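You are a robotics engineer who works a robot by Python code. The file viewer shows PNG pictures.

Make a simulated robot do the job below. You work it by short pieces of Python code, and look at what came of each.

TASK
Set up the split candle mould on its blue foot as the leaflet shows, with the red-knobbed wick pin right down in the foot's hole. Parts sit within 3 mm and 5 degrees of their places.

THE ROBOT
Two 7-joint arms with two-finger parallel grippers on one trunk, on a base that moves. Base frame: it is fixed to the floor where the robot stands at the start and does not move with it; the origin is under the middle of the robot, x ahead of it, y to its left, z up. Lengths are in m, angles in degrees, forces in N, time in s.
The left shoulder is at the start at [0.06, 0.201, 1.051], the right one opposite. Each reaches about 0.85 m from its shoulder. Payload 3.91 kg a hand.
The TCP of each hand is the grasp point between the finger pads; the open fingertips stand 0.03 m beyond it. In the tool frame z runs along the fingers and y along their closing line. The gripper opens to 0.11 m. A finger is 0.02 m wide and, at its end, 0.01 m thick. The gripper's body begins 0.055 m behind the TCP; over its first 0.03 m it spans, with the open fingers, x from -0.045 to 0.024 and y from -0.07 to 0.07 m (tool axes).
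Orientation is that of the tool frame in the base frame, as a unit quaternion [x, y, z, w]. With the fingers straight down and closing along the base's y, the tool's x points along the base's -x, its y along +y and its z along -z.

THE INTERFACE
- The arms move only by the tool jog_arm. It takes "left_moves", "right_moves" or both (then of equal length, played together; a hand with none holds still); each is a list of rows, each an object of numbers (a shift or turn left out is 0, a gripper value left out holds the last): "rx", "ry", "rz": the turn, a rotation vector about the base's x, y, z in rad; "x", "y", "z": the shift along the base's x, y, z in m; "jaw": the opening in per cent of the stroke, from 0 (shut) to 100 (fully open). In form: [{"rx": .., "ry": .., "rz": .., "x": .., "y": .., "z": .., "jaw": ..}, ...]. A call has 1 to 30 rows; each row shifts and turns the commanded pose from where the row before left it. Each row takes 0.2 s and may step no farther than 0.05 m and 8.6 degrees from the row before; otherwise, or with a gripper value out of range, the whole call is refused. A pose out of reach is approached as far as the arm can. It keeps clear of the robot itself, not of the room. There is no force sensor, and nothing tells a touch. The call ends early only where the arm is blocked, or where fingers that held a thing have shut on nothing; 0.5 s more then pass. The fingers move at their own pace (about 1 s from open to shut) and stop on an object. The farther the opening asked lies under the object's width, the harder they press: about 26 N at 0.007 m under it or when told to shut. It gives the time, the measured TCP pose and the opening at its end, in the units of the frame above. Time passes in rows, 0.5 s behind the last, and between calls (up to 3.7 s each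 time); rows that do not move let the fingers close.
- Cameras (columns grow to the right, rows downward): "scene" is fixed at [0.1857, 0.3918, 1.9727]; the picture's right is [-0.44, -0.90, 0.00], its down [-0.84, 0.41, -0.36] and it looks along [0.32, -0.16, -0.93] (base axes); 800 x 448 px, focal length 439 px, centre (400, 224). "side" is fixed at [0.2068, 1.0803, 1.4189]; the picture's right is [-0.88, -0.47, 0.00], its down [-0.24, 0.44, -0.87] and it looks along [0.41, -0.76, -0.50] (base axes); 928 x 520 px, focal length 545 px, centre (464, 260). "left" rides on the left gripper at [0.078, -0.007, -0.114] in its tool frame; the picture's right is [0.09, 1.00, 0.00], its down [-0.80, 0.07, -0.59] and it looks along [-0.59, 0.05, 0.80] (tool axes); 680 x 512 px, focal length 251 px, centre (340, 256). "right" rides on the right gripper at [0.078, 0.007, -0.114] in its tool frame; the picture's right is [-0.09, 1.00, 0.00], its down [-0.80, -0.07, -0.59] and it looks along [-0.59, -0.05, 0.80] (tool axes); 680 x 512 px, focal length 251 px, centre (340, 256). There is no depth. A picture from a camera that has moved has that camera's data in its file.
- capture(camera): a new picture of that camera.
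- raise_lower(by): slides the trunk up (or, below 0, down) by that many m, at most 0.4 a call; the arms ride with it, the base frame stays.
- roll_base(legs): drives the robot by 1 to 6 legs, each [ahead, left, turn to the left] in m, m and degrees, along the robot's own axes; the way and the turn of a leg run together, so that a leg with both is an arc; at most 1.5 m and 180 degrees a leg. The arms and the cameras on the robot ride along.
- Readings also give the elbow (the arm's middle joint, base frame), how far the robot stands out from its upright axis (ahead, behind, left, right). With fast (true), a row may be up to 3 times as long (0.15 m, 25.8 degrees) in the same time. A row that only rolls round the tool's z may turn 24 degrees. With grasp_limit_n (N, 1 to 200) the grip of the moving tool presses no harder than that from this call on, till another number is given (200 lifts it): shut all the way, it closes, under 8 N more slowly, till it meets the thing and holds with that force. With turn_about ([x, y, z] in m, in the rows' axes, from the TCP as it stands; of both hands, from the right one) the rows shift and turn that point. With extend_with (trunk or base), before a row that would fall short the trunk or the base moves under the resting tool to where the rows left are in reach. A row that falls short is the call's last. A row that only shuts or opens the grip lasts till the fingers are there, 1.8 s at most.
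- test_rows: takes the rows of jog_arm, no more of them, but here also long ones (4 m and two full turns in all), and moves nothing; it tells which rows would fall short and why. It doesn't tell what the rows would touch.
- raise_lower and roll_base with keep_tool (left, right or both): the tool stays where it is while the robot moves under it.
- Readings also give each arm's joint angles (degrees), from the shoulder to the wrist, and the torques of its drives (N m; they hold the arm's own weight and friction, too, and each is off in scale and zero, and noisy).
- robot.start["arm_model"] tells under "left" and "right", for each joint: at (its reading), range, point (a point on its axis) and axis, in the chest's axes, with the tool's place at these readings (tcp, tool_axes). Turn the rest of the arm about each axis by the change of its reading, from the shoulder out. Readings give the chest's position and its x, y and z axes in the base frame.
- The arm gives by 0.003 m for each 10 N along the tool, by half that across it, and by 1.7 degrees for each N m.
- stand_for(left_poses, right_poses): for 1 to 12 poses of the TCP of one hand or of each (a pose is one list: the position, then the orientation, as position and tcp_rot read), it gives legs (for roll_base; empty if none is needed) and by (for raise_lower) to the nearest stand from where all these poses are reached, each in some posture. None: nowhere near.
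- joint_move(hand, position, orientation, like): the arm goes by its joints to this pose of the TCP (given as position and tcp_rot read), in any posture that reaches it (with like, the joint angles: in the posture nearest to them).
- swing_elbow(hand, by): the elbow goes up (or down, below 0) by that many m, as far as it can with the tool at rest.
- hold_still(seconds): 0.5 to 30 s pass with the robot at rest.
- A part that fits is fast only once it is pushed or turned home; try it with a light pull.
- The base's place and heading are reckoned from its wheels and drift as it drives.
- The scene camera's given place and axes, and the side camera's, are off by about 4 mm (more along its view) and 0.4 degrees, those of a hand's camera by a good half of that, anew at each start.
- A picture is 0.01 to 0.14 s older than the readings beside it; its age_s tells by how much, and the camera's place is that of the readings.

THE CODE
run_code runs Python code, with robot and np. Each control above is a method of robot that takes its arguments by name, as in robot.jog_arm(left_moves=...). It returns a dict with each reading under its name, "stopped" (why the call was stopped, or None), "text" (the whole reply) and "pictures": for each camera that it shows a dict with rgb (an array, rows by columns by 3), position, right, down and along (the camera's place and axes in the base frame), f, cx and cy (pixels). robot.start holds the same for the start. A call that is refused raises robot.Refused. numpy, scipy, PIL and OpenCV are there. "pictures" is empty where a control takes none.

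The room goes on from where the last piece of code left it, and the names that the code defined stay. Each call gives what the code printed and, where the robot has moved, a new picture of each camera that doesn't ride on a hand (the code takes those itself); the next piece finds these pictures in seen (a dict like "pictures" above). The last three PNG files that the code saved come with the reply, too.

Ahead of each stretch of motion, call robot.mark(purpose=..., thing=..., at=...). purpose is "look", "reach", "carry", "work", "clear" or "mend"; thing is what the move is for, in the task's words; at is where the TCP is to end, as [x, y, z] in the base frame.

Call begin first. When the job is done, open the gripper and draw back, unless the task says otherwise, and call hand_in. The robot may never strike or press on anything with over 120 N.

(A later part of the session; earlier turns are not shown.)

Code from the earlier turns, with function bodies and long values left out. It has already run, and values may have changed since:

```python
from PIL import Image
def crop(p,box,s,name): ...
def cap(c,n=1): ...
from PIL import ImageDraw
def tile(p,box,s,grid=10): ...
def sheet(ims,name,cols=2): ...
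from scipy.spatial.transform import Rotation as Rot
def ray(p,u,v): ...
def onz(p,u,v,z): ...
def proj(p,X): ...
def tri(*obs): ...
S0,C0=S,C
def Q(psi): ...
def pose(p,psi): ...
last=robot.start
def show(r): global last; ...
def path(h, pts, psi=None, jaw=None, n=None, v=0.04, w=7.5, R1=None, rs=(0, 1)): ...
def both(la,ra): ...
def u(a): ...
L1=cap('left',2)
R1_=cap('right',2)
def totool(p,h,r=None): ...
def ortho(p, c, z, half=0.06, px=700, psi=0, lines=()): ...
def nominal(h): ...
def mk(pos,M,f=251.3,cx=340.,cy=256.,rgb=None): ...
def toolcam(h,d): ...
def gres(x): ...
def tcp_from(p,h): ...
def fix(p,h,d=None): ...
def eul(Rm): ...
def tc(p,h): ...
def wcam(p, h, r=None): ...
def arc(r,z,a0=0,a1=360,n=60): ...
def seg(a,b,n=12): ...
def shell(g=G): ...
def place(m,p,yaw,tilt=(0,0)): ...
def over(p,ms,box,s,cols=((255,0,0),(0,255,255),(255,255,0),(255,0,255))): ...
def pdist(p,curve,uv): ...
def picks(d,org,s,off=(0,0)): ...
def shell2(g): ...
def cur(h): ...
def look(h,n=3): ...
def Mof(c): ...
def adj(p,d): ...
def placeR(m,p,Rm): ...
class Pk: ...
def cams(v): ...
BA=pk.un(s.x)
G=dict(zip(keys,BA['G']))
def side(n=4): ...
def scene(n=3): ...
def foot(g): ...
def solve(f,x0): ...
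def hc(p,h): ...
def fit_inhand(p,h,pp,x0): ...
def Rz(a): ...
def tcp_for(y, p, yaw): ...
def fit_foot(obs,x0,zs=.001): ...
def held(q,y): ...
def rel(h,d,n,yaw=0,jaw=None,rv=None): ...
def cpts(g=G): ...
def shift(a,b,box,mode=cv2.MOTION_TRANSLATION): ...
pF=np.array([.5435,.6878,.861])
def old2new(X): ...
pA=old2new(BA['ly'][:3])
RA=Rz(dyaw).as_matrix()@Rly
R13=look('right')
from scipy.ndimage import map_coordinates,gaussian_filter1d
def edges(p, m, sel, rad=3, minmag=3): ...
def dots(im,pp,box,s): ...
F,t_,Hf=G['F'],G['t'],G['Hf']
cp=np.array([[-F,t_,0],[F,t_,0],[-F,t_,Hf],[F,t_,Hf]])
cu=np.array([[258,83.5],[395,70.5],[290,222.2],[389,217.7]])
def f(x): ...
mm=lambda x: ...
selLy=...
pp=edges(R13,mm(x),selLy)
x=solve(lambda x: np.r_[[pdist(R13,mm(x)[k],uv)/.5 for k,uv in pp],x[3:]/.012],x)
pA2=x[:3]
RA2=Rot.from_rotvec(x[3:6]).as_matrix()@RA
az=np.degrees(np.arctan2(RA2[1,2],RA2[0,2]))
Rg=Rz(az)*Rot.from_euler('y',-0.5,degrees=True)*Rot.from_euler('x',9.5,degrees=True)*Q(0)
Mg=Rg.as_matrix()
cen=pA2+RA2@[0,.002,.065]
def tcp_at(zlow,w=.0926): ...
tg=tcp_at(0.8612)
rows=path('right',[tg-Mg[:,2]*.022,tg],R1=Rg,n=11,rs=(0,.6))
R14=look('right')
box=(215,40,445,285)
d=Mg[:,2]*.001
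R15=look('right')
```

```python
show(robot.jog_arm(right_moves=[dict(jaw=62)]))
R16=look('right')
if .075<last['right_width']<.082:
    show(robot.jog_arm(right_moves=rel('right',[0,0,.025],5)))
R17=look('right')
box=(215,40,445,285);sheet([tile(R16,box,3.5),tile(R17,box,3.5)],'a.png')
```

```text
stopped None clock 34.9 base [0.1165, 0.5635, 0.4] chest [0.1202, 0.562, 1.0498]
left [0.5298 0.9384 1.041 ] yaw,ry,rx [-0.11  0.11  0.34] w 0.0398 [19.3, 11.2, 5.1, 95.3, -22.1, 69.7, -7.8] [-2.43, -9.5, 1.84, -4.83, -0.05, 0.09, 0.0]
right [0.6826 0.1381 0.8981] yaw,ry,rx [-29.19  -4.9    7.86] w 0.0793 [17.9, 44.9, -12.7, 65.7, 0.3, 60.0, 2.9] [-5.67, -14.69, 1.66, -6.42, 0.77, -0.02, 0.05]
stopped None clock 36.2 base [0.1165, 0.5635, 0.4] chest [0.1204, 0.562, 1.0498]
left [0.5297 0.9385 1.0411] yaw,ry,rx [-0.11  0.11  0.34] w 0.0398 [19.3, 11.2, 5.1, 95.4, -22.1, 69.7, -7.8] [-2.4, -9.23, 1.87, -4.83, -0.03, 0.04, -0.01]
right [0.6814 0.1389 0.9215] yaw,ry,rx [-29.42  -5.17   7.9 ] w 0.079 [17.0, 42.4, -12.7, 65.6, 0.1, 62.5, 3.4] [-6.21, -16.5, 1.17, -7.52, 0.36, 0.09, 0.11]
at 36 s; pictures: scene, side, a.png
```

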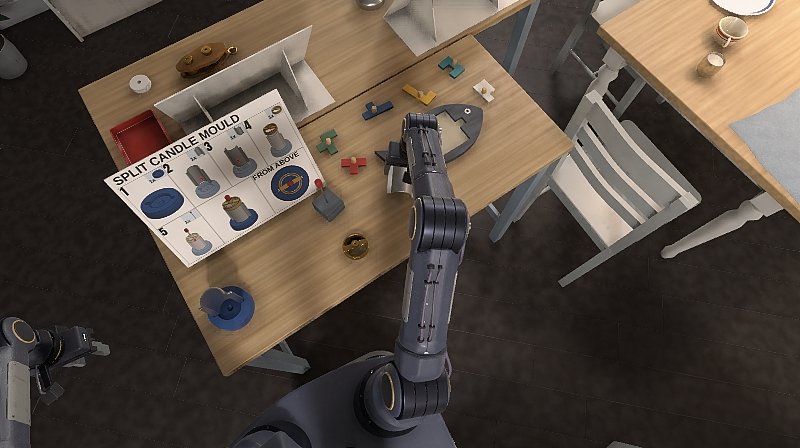

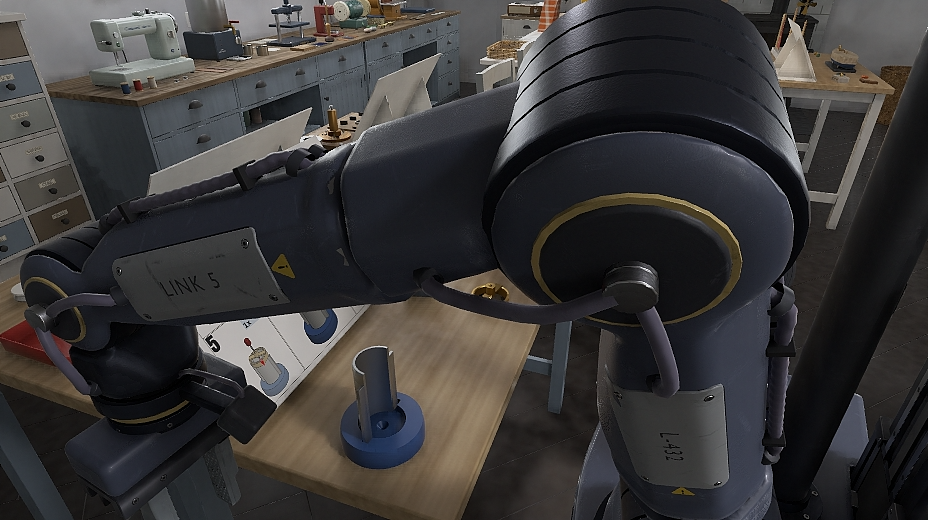

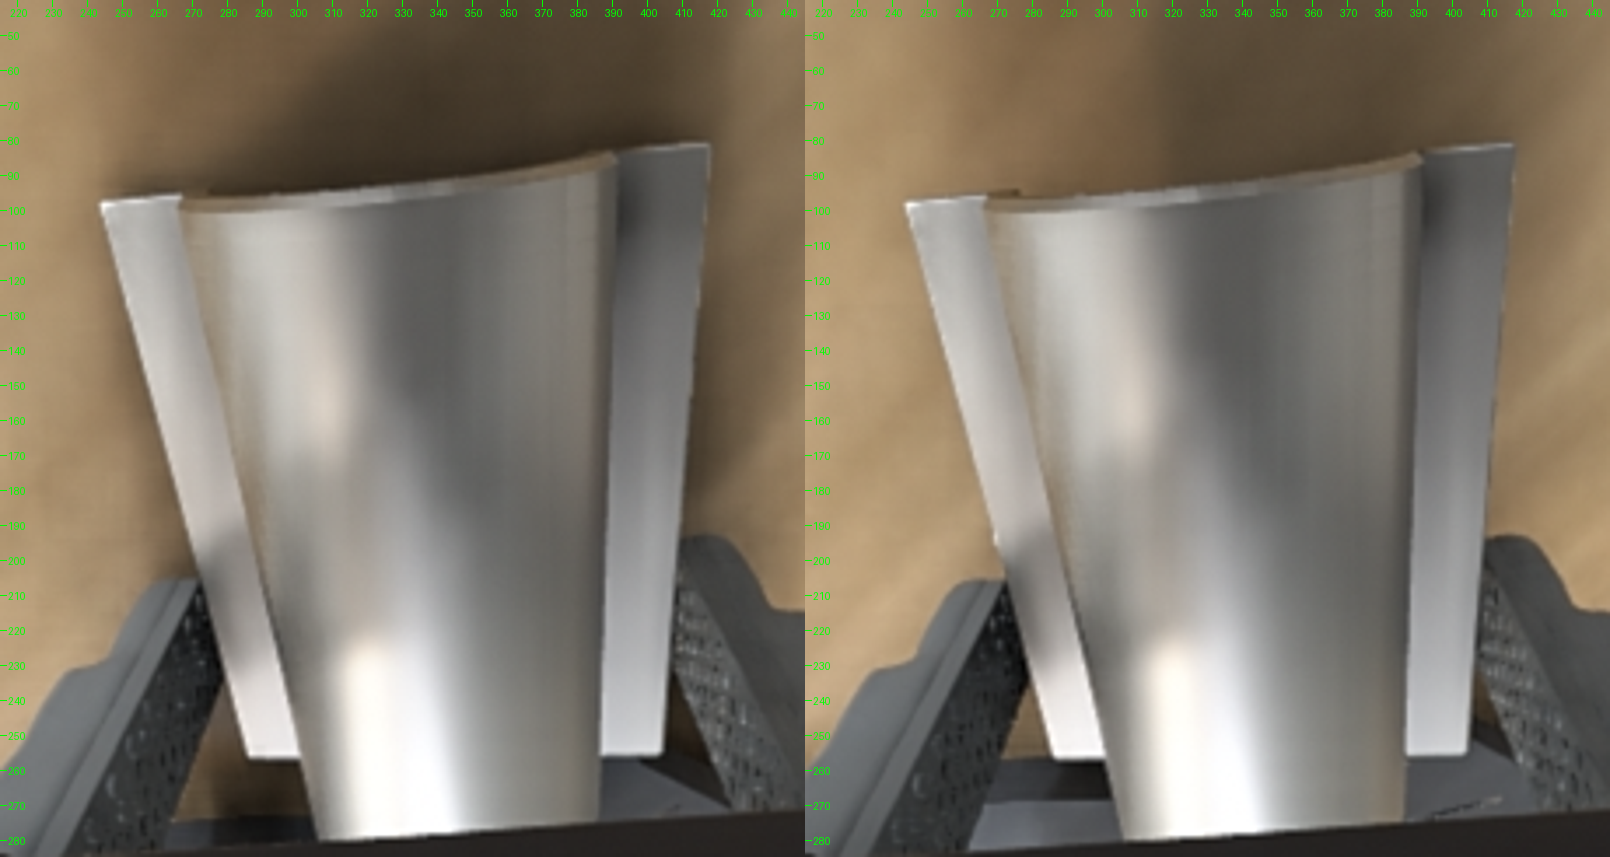

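```python
Rt17=tc(R17,'right')
p0=R16['R'].T@(pA2-R16['t']);M0=R16['R'].T@RA2
mt=lambda x: placeR(shell2(G),x[:3],Rot.from_rotvec(x[3:6]).as_matrix()@M0)
x=np.r_[p0,0,0,0]
sel=[('fv1n',(.03,.5,8)),('fv1f',(.03,.5,8)),('fv1n',(.87,.97,3)),('fv1f',(.87,.97,3)),('ft1n',(.3,.8,3)),('ft1f',(.3,.8,3)),('fb1n',(.25,.8,3)),('fb1f',(.25,.8,3)),('bi',(.15,.85,8))]
for it in range(2):
    pp=edges(Rt17,mt(x),sel)
    x=solve(lambda x: np.r_[[pdist(Rt17,mt(x)[k],uv)/.5 for k,uv in pp],x[3:]/.015],x)
pAt=x[:3];MAt=Rot.from_rotvec(x[3:6]).as_matrix()@M0;print(pAt,MAt,pAt+MAt@[-F,0,.065],pAt+MAt@[F,0,.065])
e=np.radians(45);Msh=np.array([[-1,0,0],[0,-np.sin(e),np.cos(e)],[0,np.cos(e),np.sin(e)]]).T
gl=np.array([0,.0261,.100]);TL=np.diag([1.,-1,-1])
tL=np.array([.53,.50,1.05]);psh=tL-Msh@gl
MR=Msh@MAt.T;tR=psh-MR@pAt;ML=Msh@TL;hL=tL+Msh[:,2]*.065
print(tR,hL)
pr=cur('right')[0];pl=cur('left')[0]
mv=both(dict(pts=[[.53,.86,1.14],[.53,.62,1.15],hL],R1=Rot.from_matrix(ML)),dict(pts=[pr+[-.02,0,.07],[.51,.17,1.03],[.52,.35,1.03],tR],R1=Rot.from_matrix(MR),v=.035))
print(len(mv['left_moves']))
d=-Msh[:,2]*.0325
print(robot.test_rows(left_moves=mv['left_moves']+[dict(y=float(d[1]),z=float(d[2]))]*2,right_moves=mv['right_moves']+[dict(x=0.)]*2)['text'])
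print(np.c_[pr+np.cumsum([[r['x'],r['y'],r['z']] for r in mv['right_moves']],0),pl+np.cumsum([[r['x'],r['y'],r['z']] for r in mv['left_moves']],0)])
```

```text
fit [ 0.0654  0.0016  0.0268  0.0003  0.0051 -0.0001] chi2 9.5 23
 sd [0.0001 0.0002 0.0007 0.0063 0.0057 0.0018]
fit [ 0.0652  0.0006  0.0273 -0.0126  0.0071 -0.0035] chi2 25.1 41
 sd [0.0001 0.0001 0.0003 0.0059 0.0031 0.0015]
[0.0652 0.0006 0.0273] [[-0.0026  0.0031 -1.    ]
 [ 0.9945 -0.1044 -0.0029]
 [-0.1044 -0.9945 -0.0028]] [ 0.0003 -0.0393  0.0313] [0.0001 0.04   0.023 ]
[0.5275 0.4748 1.0261] [0.53  0.546 1.096]
22
every row is in reach
[[0.6803 0.1388 0.9248 0.5297 0.937  1.043 ]
 [0.6777 0.1389 0.9326 0.5297 0.9324 1.0485]
 [0.6724 0.1393 0.9451 0.5297 0.9246 1.0575]
 [0.6628 0.1404 0.9615 0.5298 0.913  1.0697]
 [0.6467 0.1428 0.9799 0.5298 0.8972 1.0842]
 [0.6225 0.1471 0.997  0.5299 0.8763 1.1003]
 [0.5953 0.1524 1.0084 0.5299 0.854  1.1142]
 [0.5672 0.1598 1.0157 0.53   0.8302 1.1256]
 [0.5422 0.1748 1.0221 0.53   0.8054 1.1344]
 [0.5246 0.1984 1.0268 0.53   0.7798 1.1405]
 [0.5162 0.227  1.0292 0.53   0.7538 1.1441]
 [0.5149 0.2569 1.03   0.53   0.7275 1.1454]
 [0.5165 0.2869 1.0299 0.53   0.7012 1.145 ]
 [0.5182 0.3169 1.0297 0.53   0.6749 1.143 ]
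 [0.5199 0.3468 1.0292 0.53   0.6489 1.1391]
 [0.5217 0.3768 1.0287 0.53   0.6233 1.133 ]
 [0.5235 0.4067 1.028  0.53   0.5983 1.1246]
 [0.5249 0.4312 1.0274 0.53   0.5786 1.1158]
 [0.5261 0.4503 1.0269 0.53   0.5639 1.1078]
 [0.5269 0.4639 1.0265 0.53   0.5538 1.1014]
 [0.5274 0.4721 1.0262 0.53   0.5479 1.0974]
 [0.5275 0.4748 1.0261 0.53   0.546  1.096 ]]
at 36 s; pictures: scene, side
```

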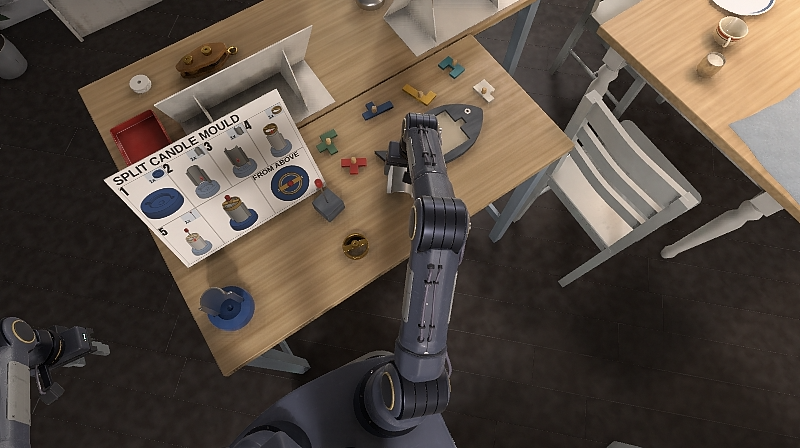

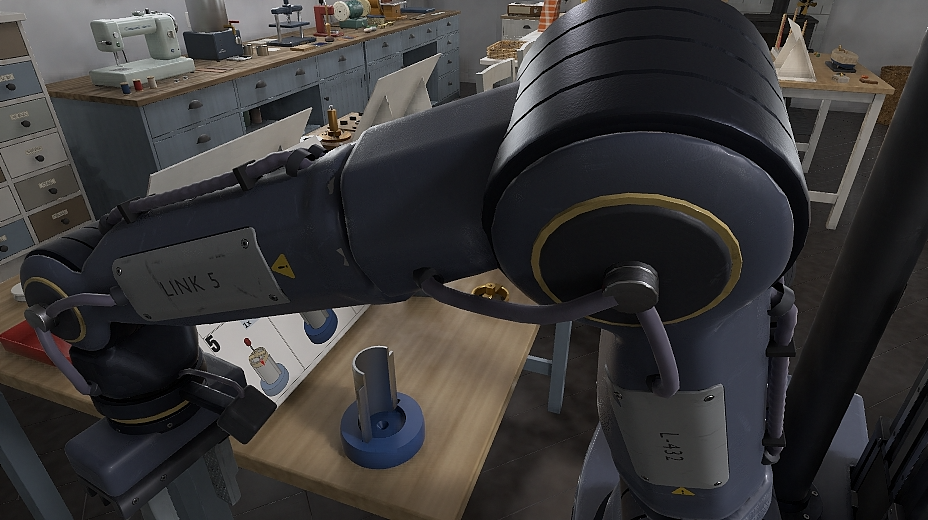

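```python
robot.mark(purpose='mend',thing='fallen second mould half, passed to the left hand',at=tR.tolist())
mv['left_moves'][0]['jaw']=30
show(robot.jog_arm(**mv))
R18=look('right');L18=look('left');print(R18['t'],L18['t'])
print(shift(R17,R18,(235,85,290,130)))
Image.fromarray(np.hstack([L18['rgb'],R18['rgb']])).save('a.png')
pS=R18['t']+R18['R']@pAt;MS=R18['R']@MAt
box=(290,100,430,260);sheet([tile(L18,box,6),over(L18,[placeR(shell2(G),pS,MS)],box,6)],'b.png')
```

```text
stopped None clock 41.5 base [0.1165, 0.5635, 0.4] chest [0.1201, 0.562, 1.0498]
left [0.5301 0.5465 1.0962] yaw,ry,rx [  0.21  -0.09 -45.18] w 0.0332 [-1.6, 20.5, 23.9, 103.1, 19.7, 49.4, 11.4] [-2.7, -9.3, 2.64, -4.64, 0.76, -0.06, -0.04]
right [0.5264 0.4746 1.0264] yaw,ry,rx [89.57 -6.22 44.53] w 0.079 [15.9, 15.6, 21.0, 115.6, 26.7, 44.2, -102.5] [-3.99, -9.01, 2.5, -6.32, 1.03, 0.13, 0.08]
[0.5265 0.4746 1.0263] [0.5306 0.5471 1.0957]
(array([1.3711, 0.3049], dtype=float32), 0.751)
at 42 s; pictures: scene, side, a.png, b.png
```

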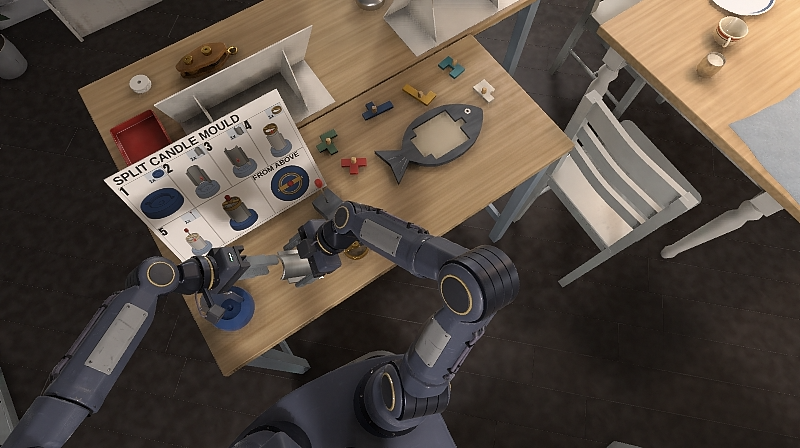

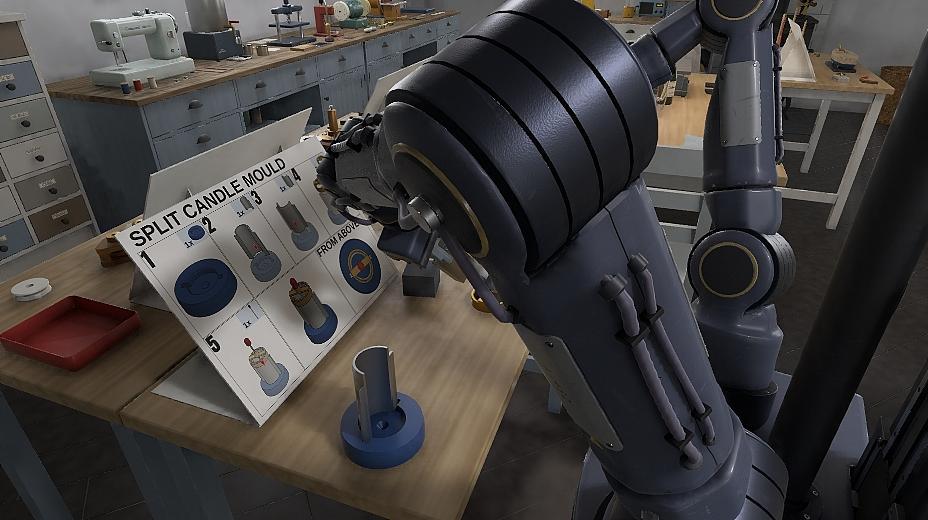

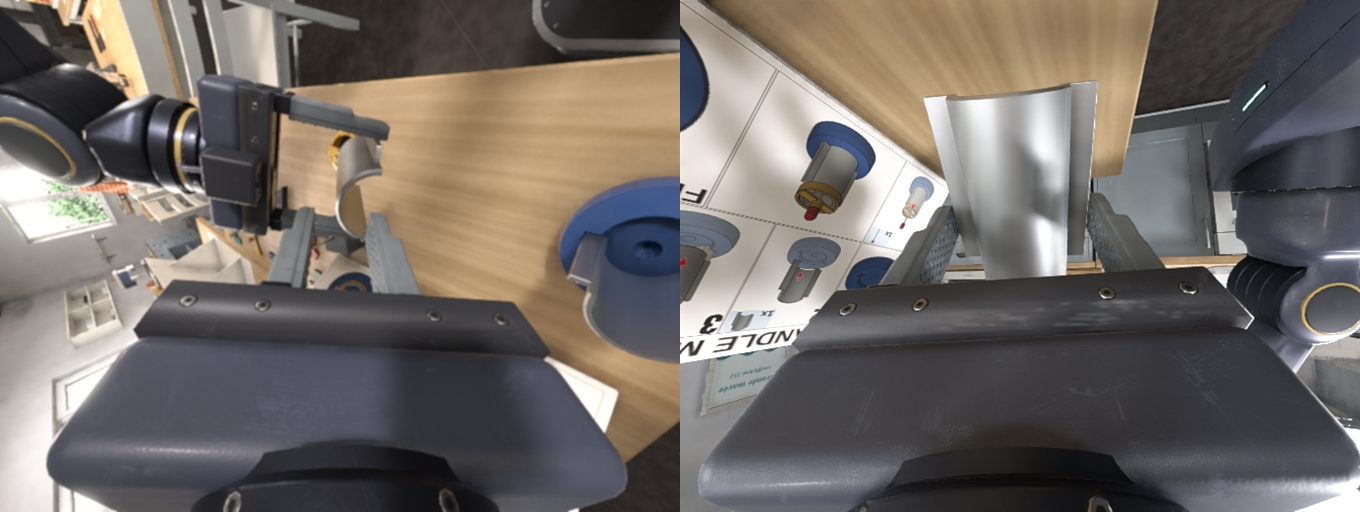

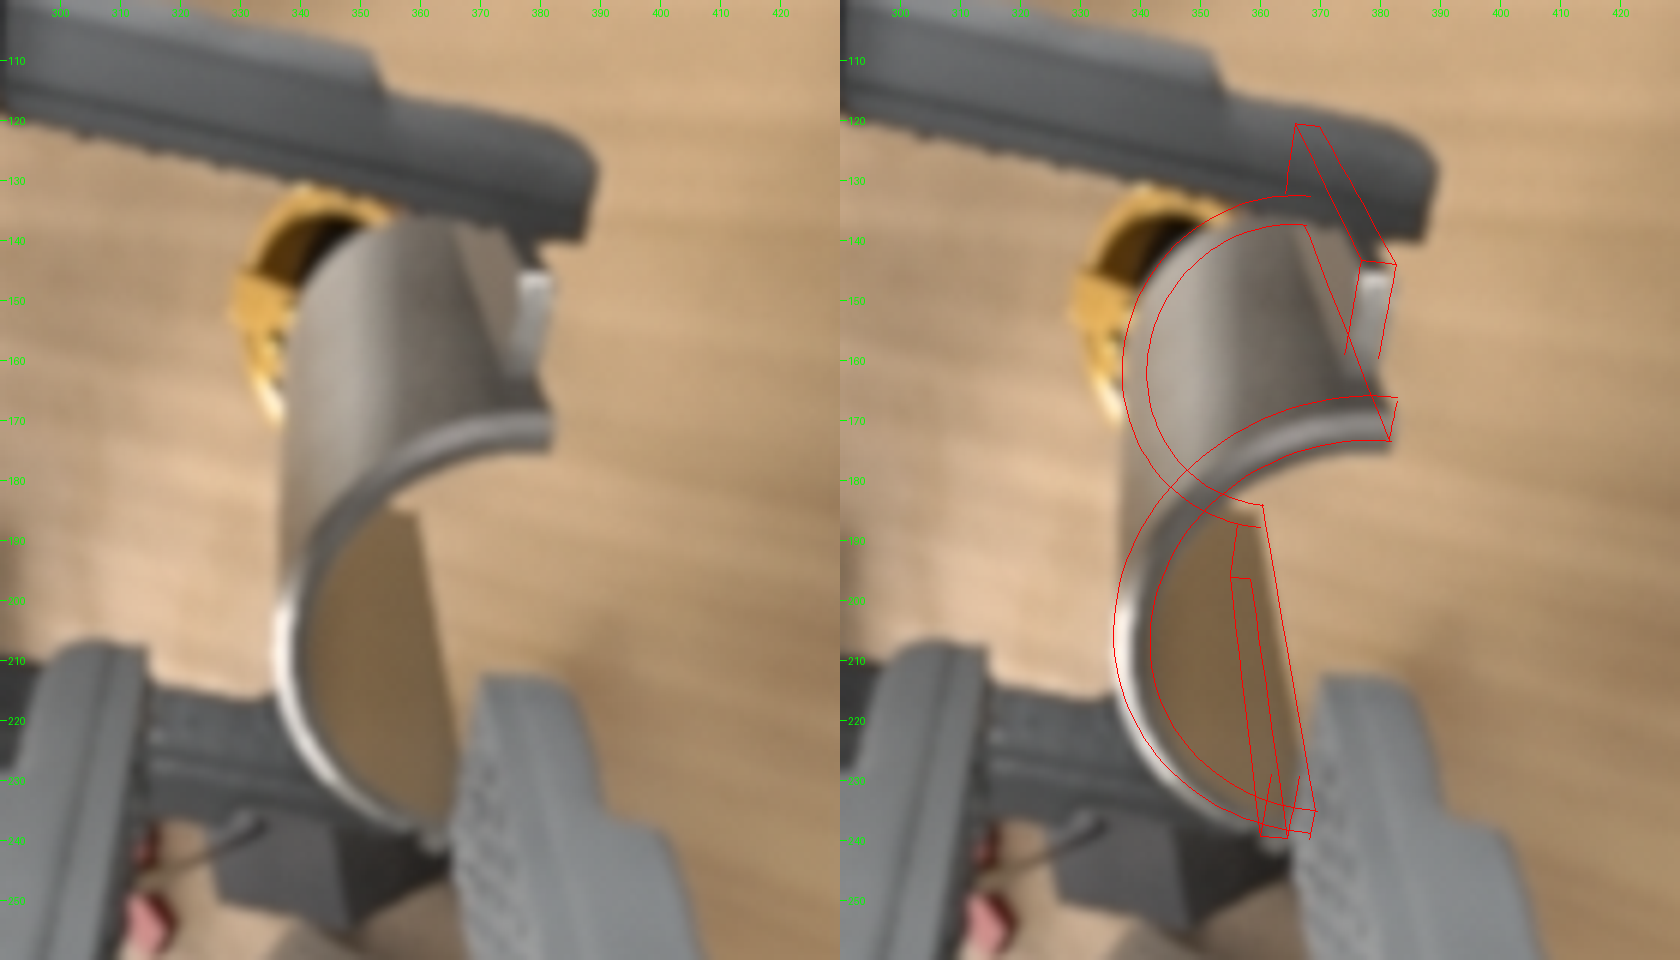

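```python
pp=picks(dict(ti=[(540,452),(460,462),(390,503),(325,580),(310,670),(345,760),(420,822)],toc=[(530,410),(440,428),(360,478),(295,565),(272,660)],bo=[(360,235),(310,285),(288,340)],vin=[(418,520),(455,720)],endf=[(552,432)],ft0f=[(551,285),(538,360)],ft1f=[(520,280),(508,360)],ftef=[(535,271)]),(290,100),6)
ml=lambda x: placeR(shell2(G),x[:3],Rot.from_rotvec(x[3:6]).as_matrix()@MS)
x=solve(lambda x: np.r_[[pdist(L18,ml(x)[k],uv)/.6 for k,uv in pp],(x[:3]-pS)/.001,x[3:]/.005],np.r_[pS,0,0,0])
pS2=x[:3];MS2=Rot.from_rotvec(x[3:6]).as_matrix()@MS
tL2=pS2+MS2@gl;print(tL2)
robot.mark(purpose='mend',thing='fallen second mould half, passed to the left hand',at=tL2.tolist())
show(robot.jog_arm(left_moves=path('left',[tL2+MS2[:,2]*.045,tL2],R1=Rot.from_matrix(MS2@TL),n=13,rs=(0,.5))))
L19=look('left');R19=look('right');print(L19['t'],R19['t'])
box=(280,110,440,300);sheet([tile(L19,box,5),over(L19,[placeR(shell2(G),pS2,MS2)],box,5)],'b.png')
```

```text
fit [ 0.5298  0.4482  0.9623 -0.0013 -0.0006  0.001 ] chi2 22.3 29
 sd [0.0004 0.0005 0.0006 0.003  0.0037 0.0039]
[0.5305 0.5009 1.0512]
stopped None clock 44.3 base [0.1165, 0.5635, 0.4] chest [0.1202, 0.5618, 1.0504]
left [0.5285 0.5001 1.0517] yaw,ry,rx [ -0.5    0.58 -45.18] w 0.0332 [-5.0, 29.0, 25.6, 104.3, 16.9, 39.5, 13.3] [-3.33, -10.1, 2.86, -4.62, 0.54, -0.17, 0.03]
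right [0.5267 0.4746 1.0266] yaw,ry,rx [89.57 -6.22 44.53] w 0.079 [15.9, 15.7, 21.0, 115.6, 26.7, 44.1, -102.5] [-3.94, -8.76, 2.49, -6.33, 1.04, 0.13, 0.07]
[0.5293 0.5003 1.0515] [0.5268 0.4746 1.0264]
at 44 s; pictures: scene, side, b.png
```

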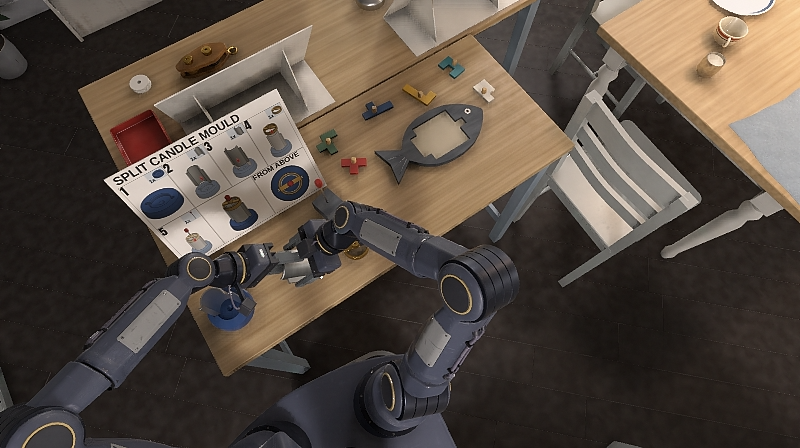

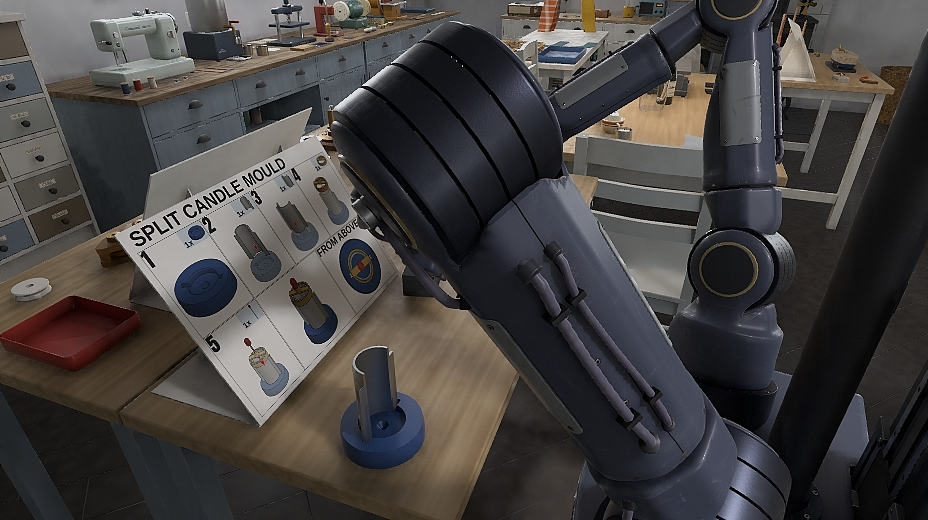

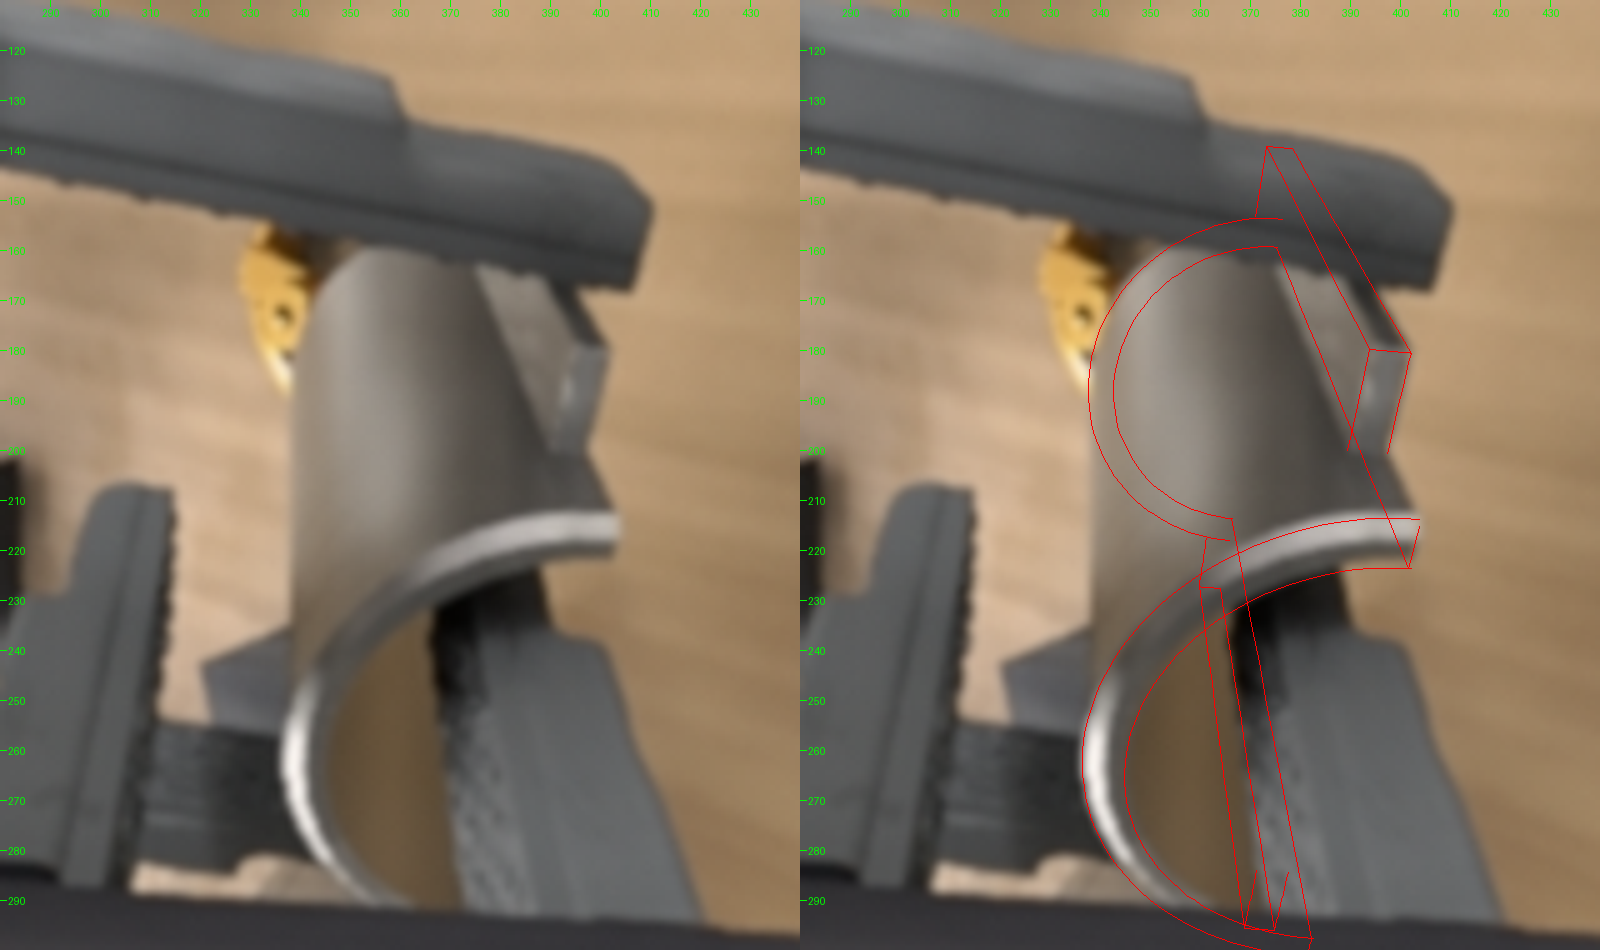

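```python
show(robot.jog_arm(left_moves=[dict(jaw=0)]))
if .004<last['left_width']<.008:
    robot.mark(purpose='clear',thing='second mould half',at=last['right_position'])
    show(robot.jog_arm(right_moves=[dict(jaw=95)]))
L20=look('left');R20=look('right')
Image.fromarray(np.hstack([L20['rgb'],R20['rgb']])).save('a.png')
capc=old2new(BA['hub']);print(capc)
sheet([ortho(fix(L1,'left'),BA['hub'],.882,half=.05,px=500),ortho(fix(R1_,'right'),BA['hub'],.882,half=.05,px=500),ortho(adj(C0,BA['C']),BA['hub'],.882,half=.05,px=500)],'b.png',cols=3)
```

```text
stopped None clock 45.1 base [0.1165, 0.5635, 0.4] chest [0.1202, 0.5618, 1.0504]
left [0.5297 0.5005 1.05  ] yaw,ry,rx [ -0.93   0.76 -45.02] w 0.0054 [-5.0, 29.1, 25.6, 104.3, 16.8, 39.5, 13.0] [-2.67, -9.73, 3.3, -4.8, 0.84, -0.19, 0.32]
right [0.5265 0.4746 1.0267] yaw,ry,rx [89.66 -5.57 44.76] w 0.079 [15.9, 15.9, 20.9, 115.2, 26.4, 44.8, -102.3] [-4.1, -8.48, 2.36, -6.54, 0.9, -0.1, 0.13]
stopped None clock 45.9 base [0.1165, 0.5635, 0.4] chest [0.1202, 0.5618, 1.0504]
left [0.5296 0.5004 1.0498] yaw,ry,rx [ -0.41   0.79 -45.18] w 0.0049 [-5.1, 29.2, 25.5, 104.3, 16.8, 39.5, 13.4] [-3.28, -10.29, 3.3, -4.86, 0.7, -0.18, -0.02]
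right [0.5268 0.4752 1.0281] yaw,ry,rx [89.92 -5.81 44.41] w 0.1041 [15.8, 15.8, 21.0, 115.3, 26.3, 44.5, -102.4] [-3.77, -9.15, 2.35, -5.65, 0.91, -0.01, 0.01]
[0.5606 0.3398 0.8966]
at 46 s; pictures: scene, side, a.png, b.png
```

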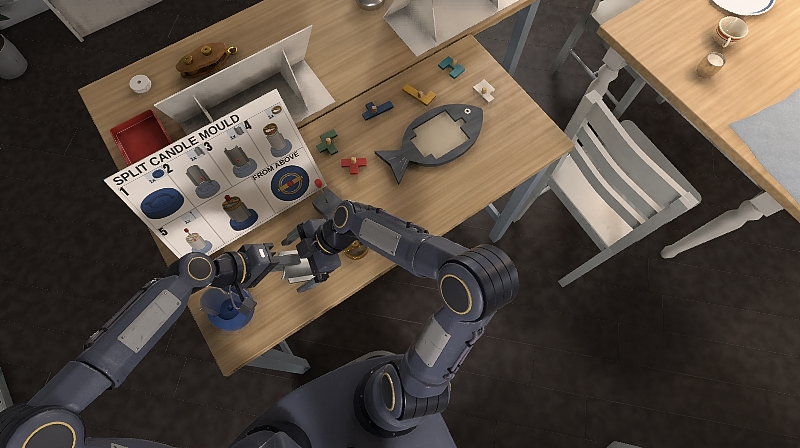

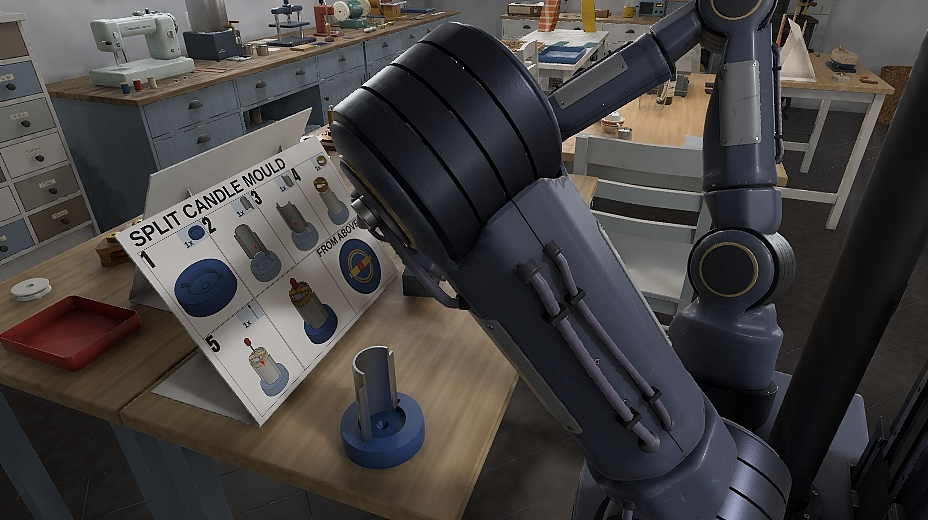

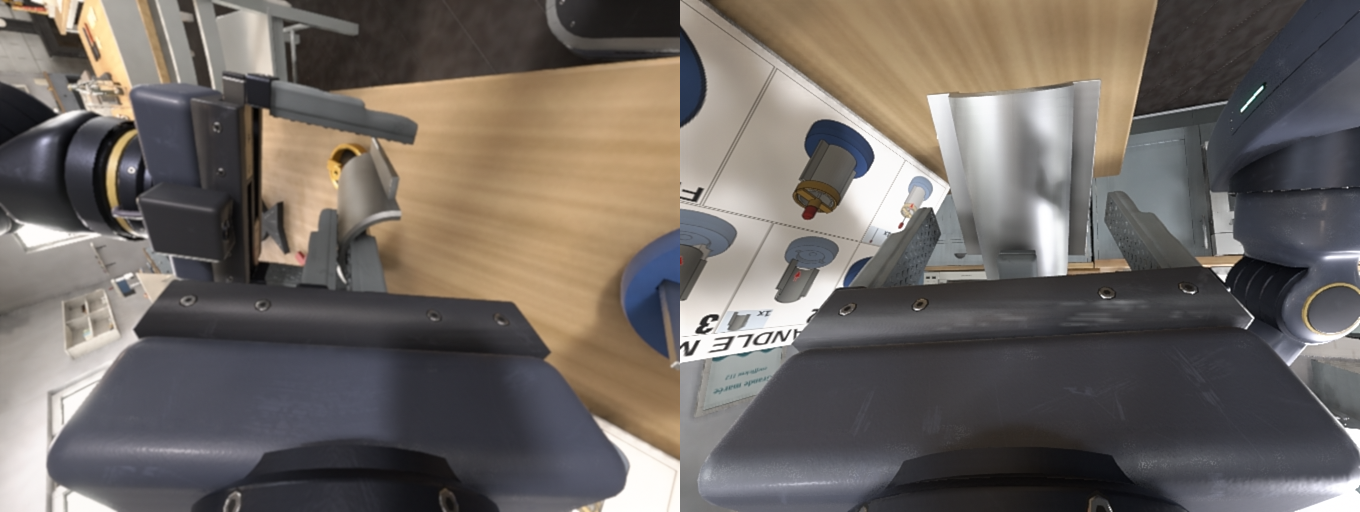

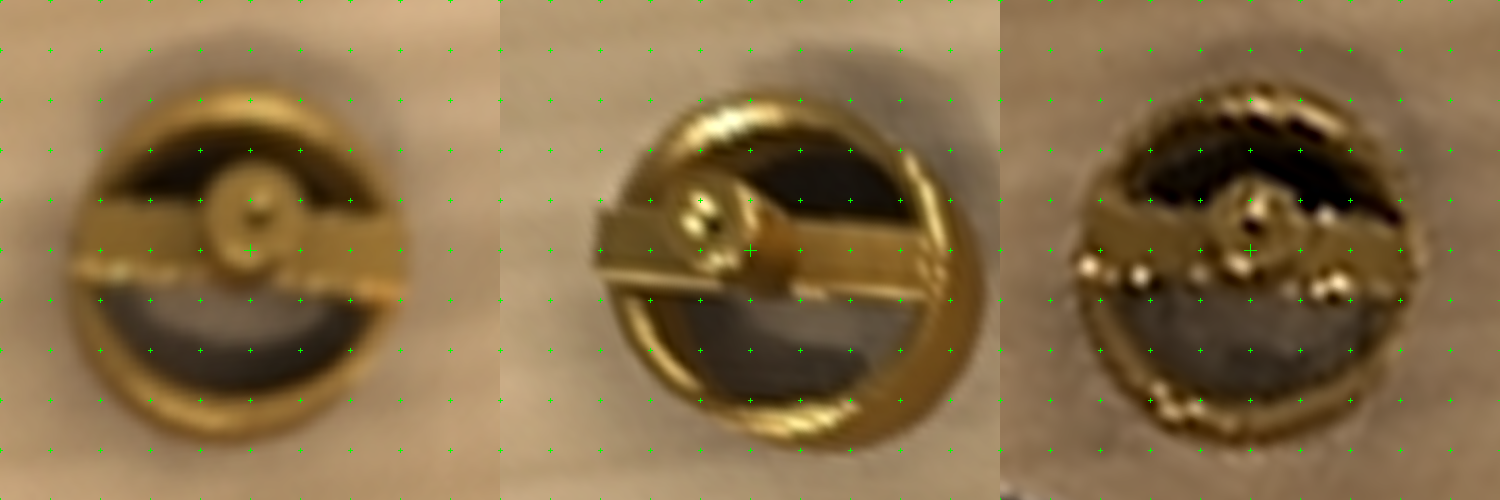

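```python
yA=np.array([0,.0261,-.1,180,0,0]);yawF=94.7
tA,RAf=tcp_for(yA,pF+[0,0,.047]+.016*u(yawF+90),yawF);print(tA)
pr,Rr=cur('right');pl=cur('left')[0];zr=Rr.as_matrix()[:,2]
hc_=np.array([capc[0],capc[1],.955])
rr=path('right',[pr-zr*.085,[.555,.35,1.06],hc_],psi=85,n=20,rs=(.15,.8),jaw=95)
lr=[dict(x=0.)]*4+path('left',[[.485,.55,1.07],[.45,.68,1.03],tA],R1=RAf,n=22,rs=(0,.78))
rr=rr+[dict(x=0.)]*(len(lr)-len(rr))
for r_ in rr[10:]: r_['jaw']=85
print(robot.test_rows(left_moves=lr,right_moves=rr)['text'])
# clearance of the carried shell from the standing one and from the right fingers
def poses(h,rows):
    p,Rm=cur(h);o=[]
    for r in rows:
        p=p+[r.get(k,0) for k in 'xyz'];Rm=Rot.from_rotvec([r.get(k,0) for k in('rx','ry','rz')])*Rm;o.append((p,Rm))
    return o
from scipy.spatial import cKDTree
cloud=np.vstack(list(shell2(G).values())+[arc(.029,z,0,180,20) for z in np.linspace(0,.109,12)])
Bc=cKDTree(Rz(yawF-180).apply(cloud)+pF+[0,0,.019])
At=Q(0).inv().apply(Rz(180).apply(cloud)+yA[:3])
fg=np.array([[a,b*c,z] for a in(-.01,.01) for b in(-1,1) for c in(.052,.07) for z in np.linspace(-.055,.03,10)])
print([(round(Bc.query(p+R.apply(At))[0].min(),3),round(cKDTree(q+S_.apply(fg)).query(p+R.apply(At))[0].min(),3)) for (p,R),(q,S_) in zip(poses('left',lr),poses('right',rr))].__repr__().replace('np.float64',''))
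```

```text
[0.5015 0.6844 1.008 ]
every row is in reach
[((0.139), (0.012)), ((0.139), (0.012)), ((0.139), (0.013)), ((0.139), (0.02)), ((0.139), (0.033)), ((0.137), (0.044)), ((0.136), (0.055)), ((0.133), (0.068)), ((0.128), (0.084)), ((0.121), (0.101)), ((0.114), (0.117)), ((0.106), (0.136)), ((0.098), (0.157)), ((0.09), (0.174)), ((0.083), (0.192)), ((0.076), (0.209)), ((0.071), (0.226)), ((0.065), (0.242)), ((0.059), (0.258)), ((0.052), (0.271)), ((0.044), (0.281)), ((0.034), (0.287)), ((0.027), (0.29)), ((0.021), (0.292)), ((0.017), (0.292)), ((0.016), (0.293))]
at 46 s; pictures: scene, side
```

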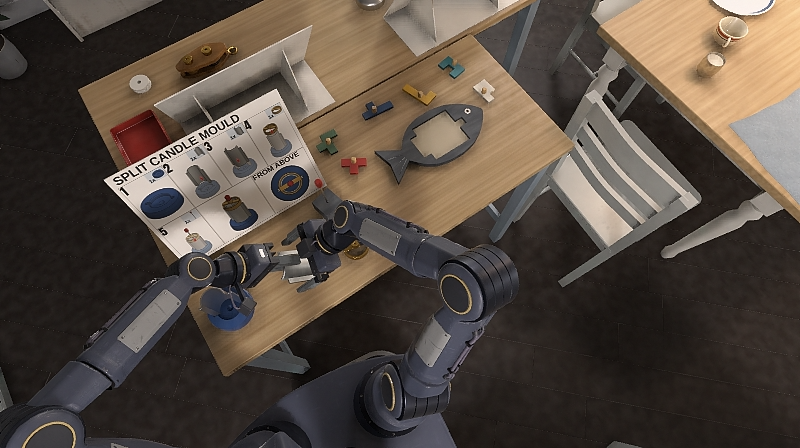

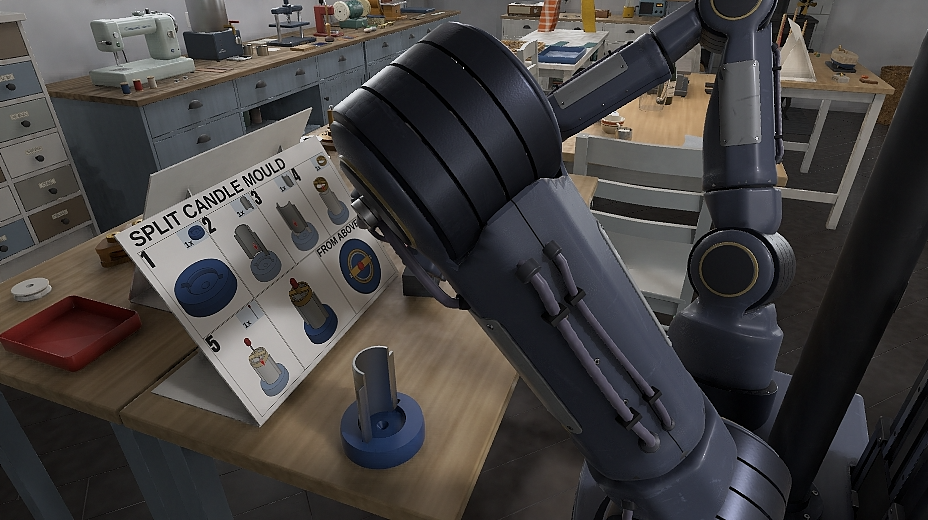

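```python
robot.mark(purpose='carry',thing='second mould half',at=[.5175,.6857,.980])
show(robot.jog_arm(left_moves=lr,right_moves=rr))
L21=look('left');R21=look('right');S21=side(5);print(L21['t'],eul(L21['R']),R21['t'])
Image.fromarray(np.hstack([L21['rgb'],R21['rgb']])).save('a.png')
tile(L21,(315,110,485,290),7).save('b.png')
```

```text
stopped None clock 51.5 base [0.1165, 0.5635, 0.4] chest [0.1202, 0.562, 1.0504]
left [0.502  0.6845 1.0097] yaw,ry,rx [-85.38   0.24  -0.09] w 0.0049 [-0.7, 19.8, 26.0, 110.5, -29.4, 64.3, -43.8] [-2.36, -8.59, 2.27, -4.88, -0.14, 0.06, -0.05]
right [0.5611 0.3396 0.955 ] yaw,ry,rx [85.22 -0.18  0.32] w 0.0932 [5.5, 24.4, 9.5, 105.1, -29.3, 55.3, -63.8] [-4.55, -10.4, 2.29, -6.02, 0.04, 0.03, 0.05]
[0.502  0.6849 1.0097] [-85.3094   0.2457  -0.1299] [0.5612 0.3389 0.9543]
at 52 s; pictures: scene, side, a.png, b.png
```

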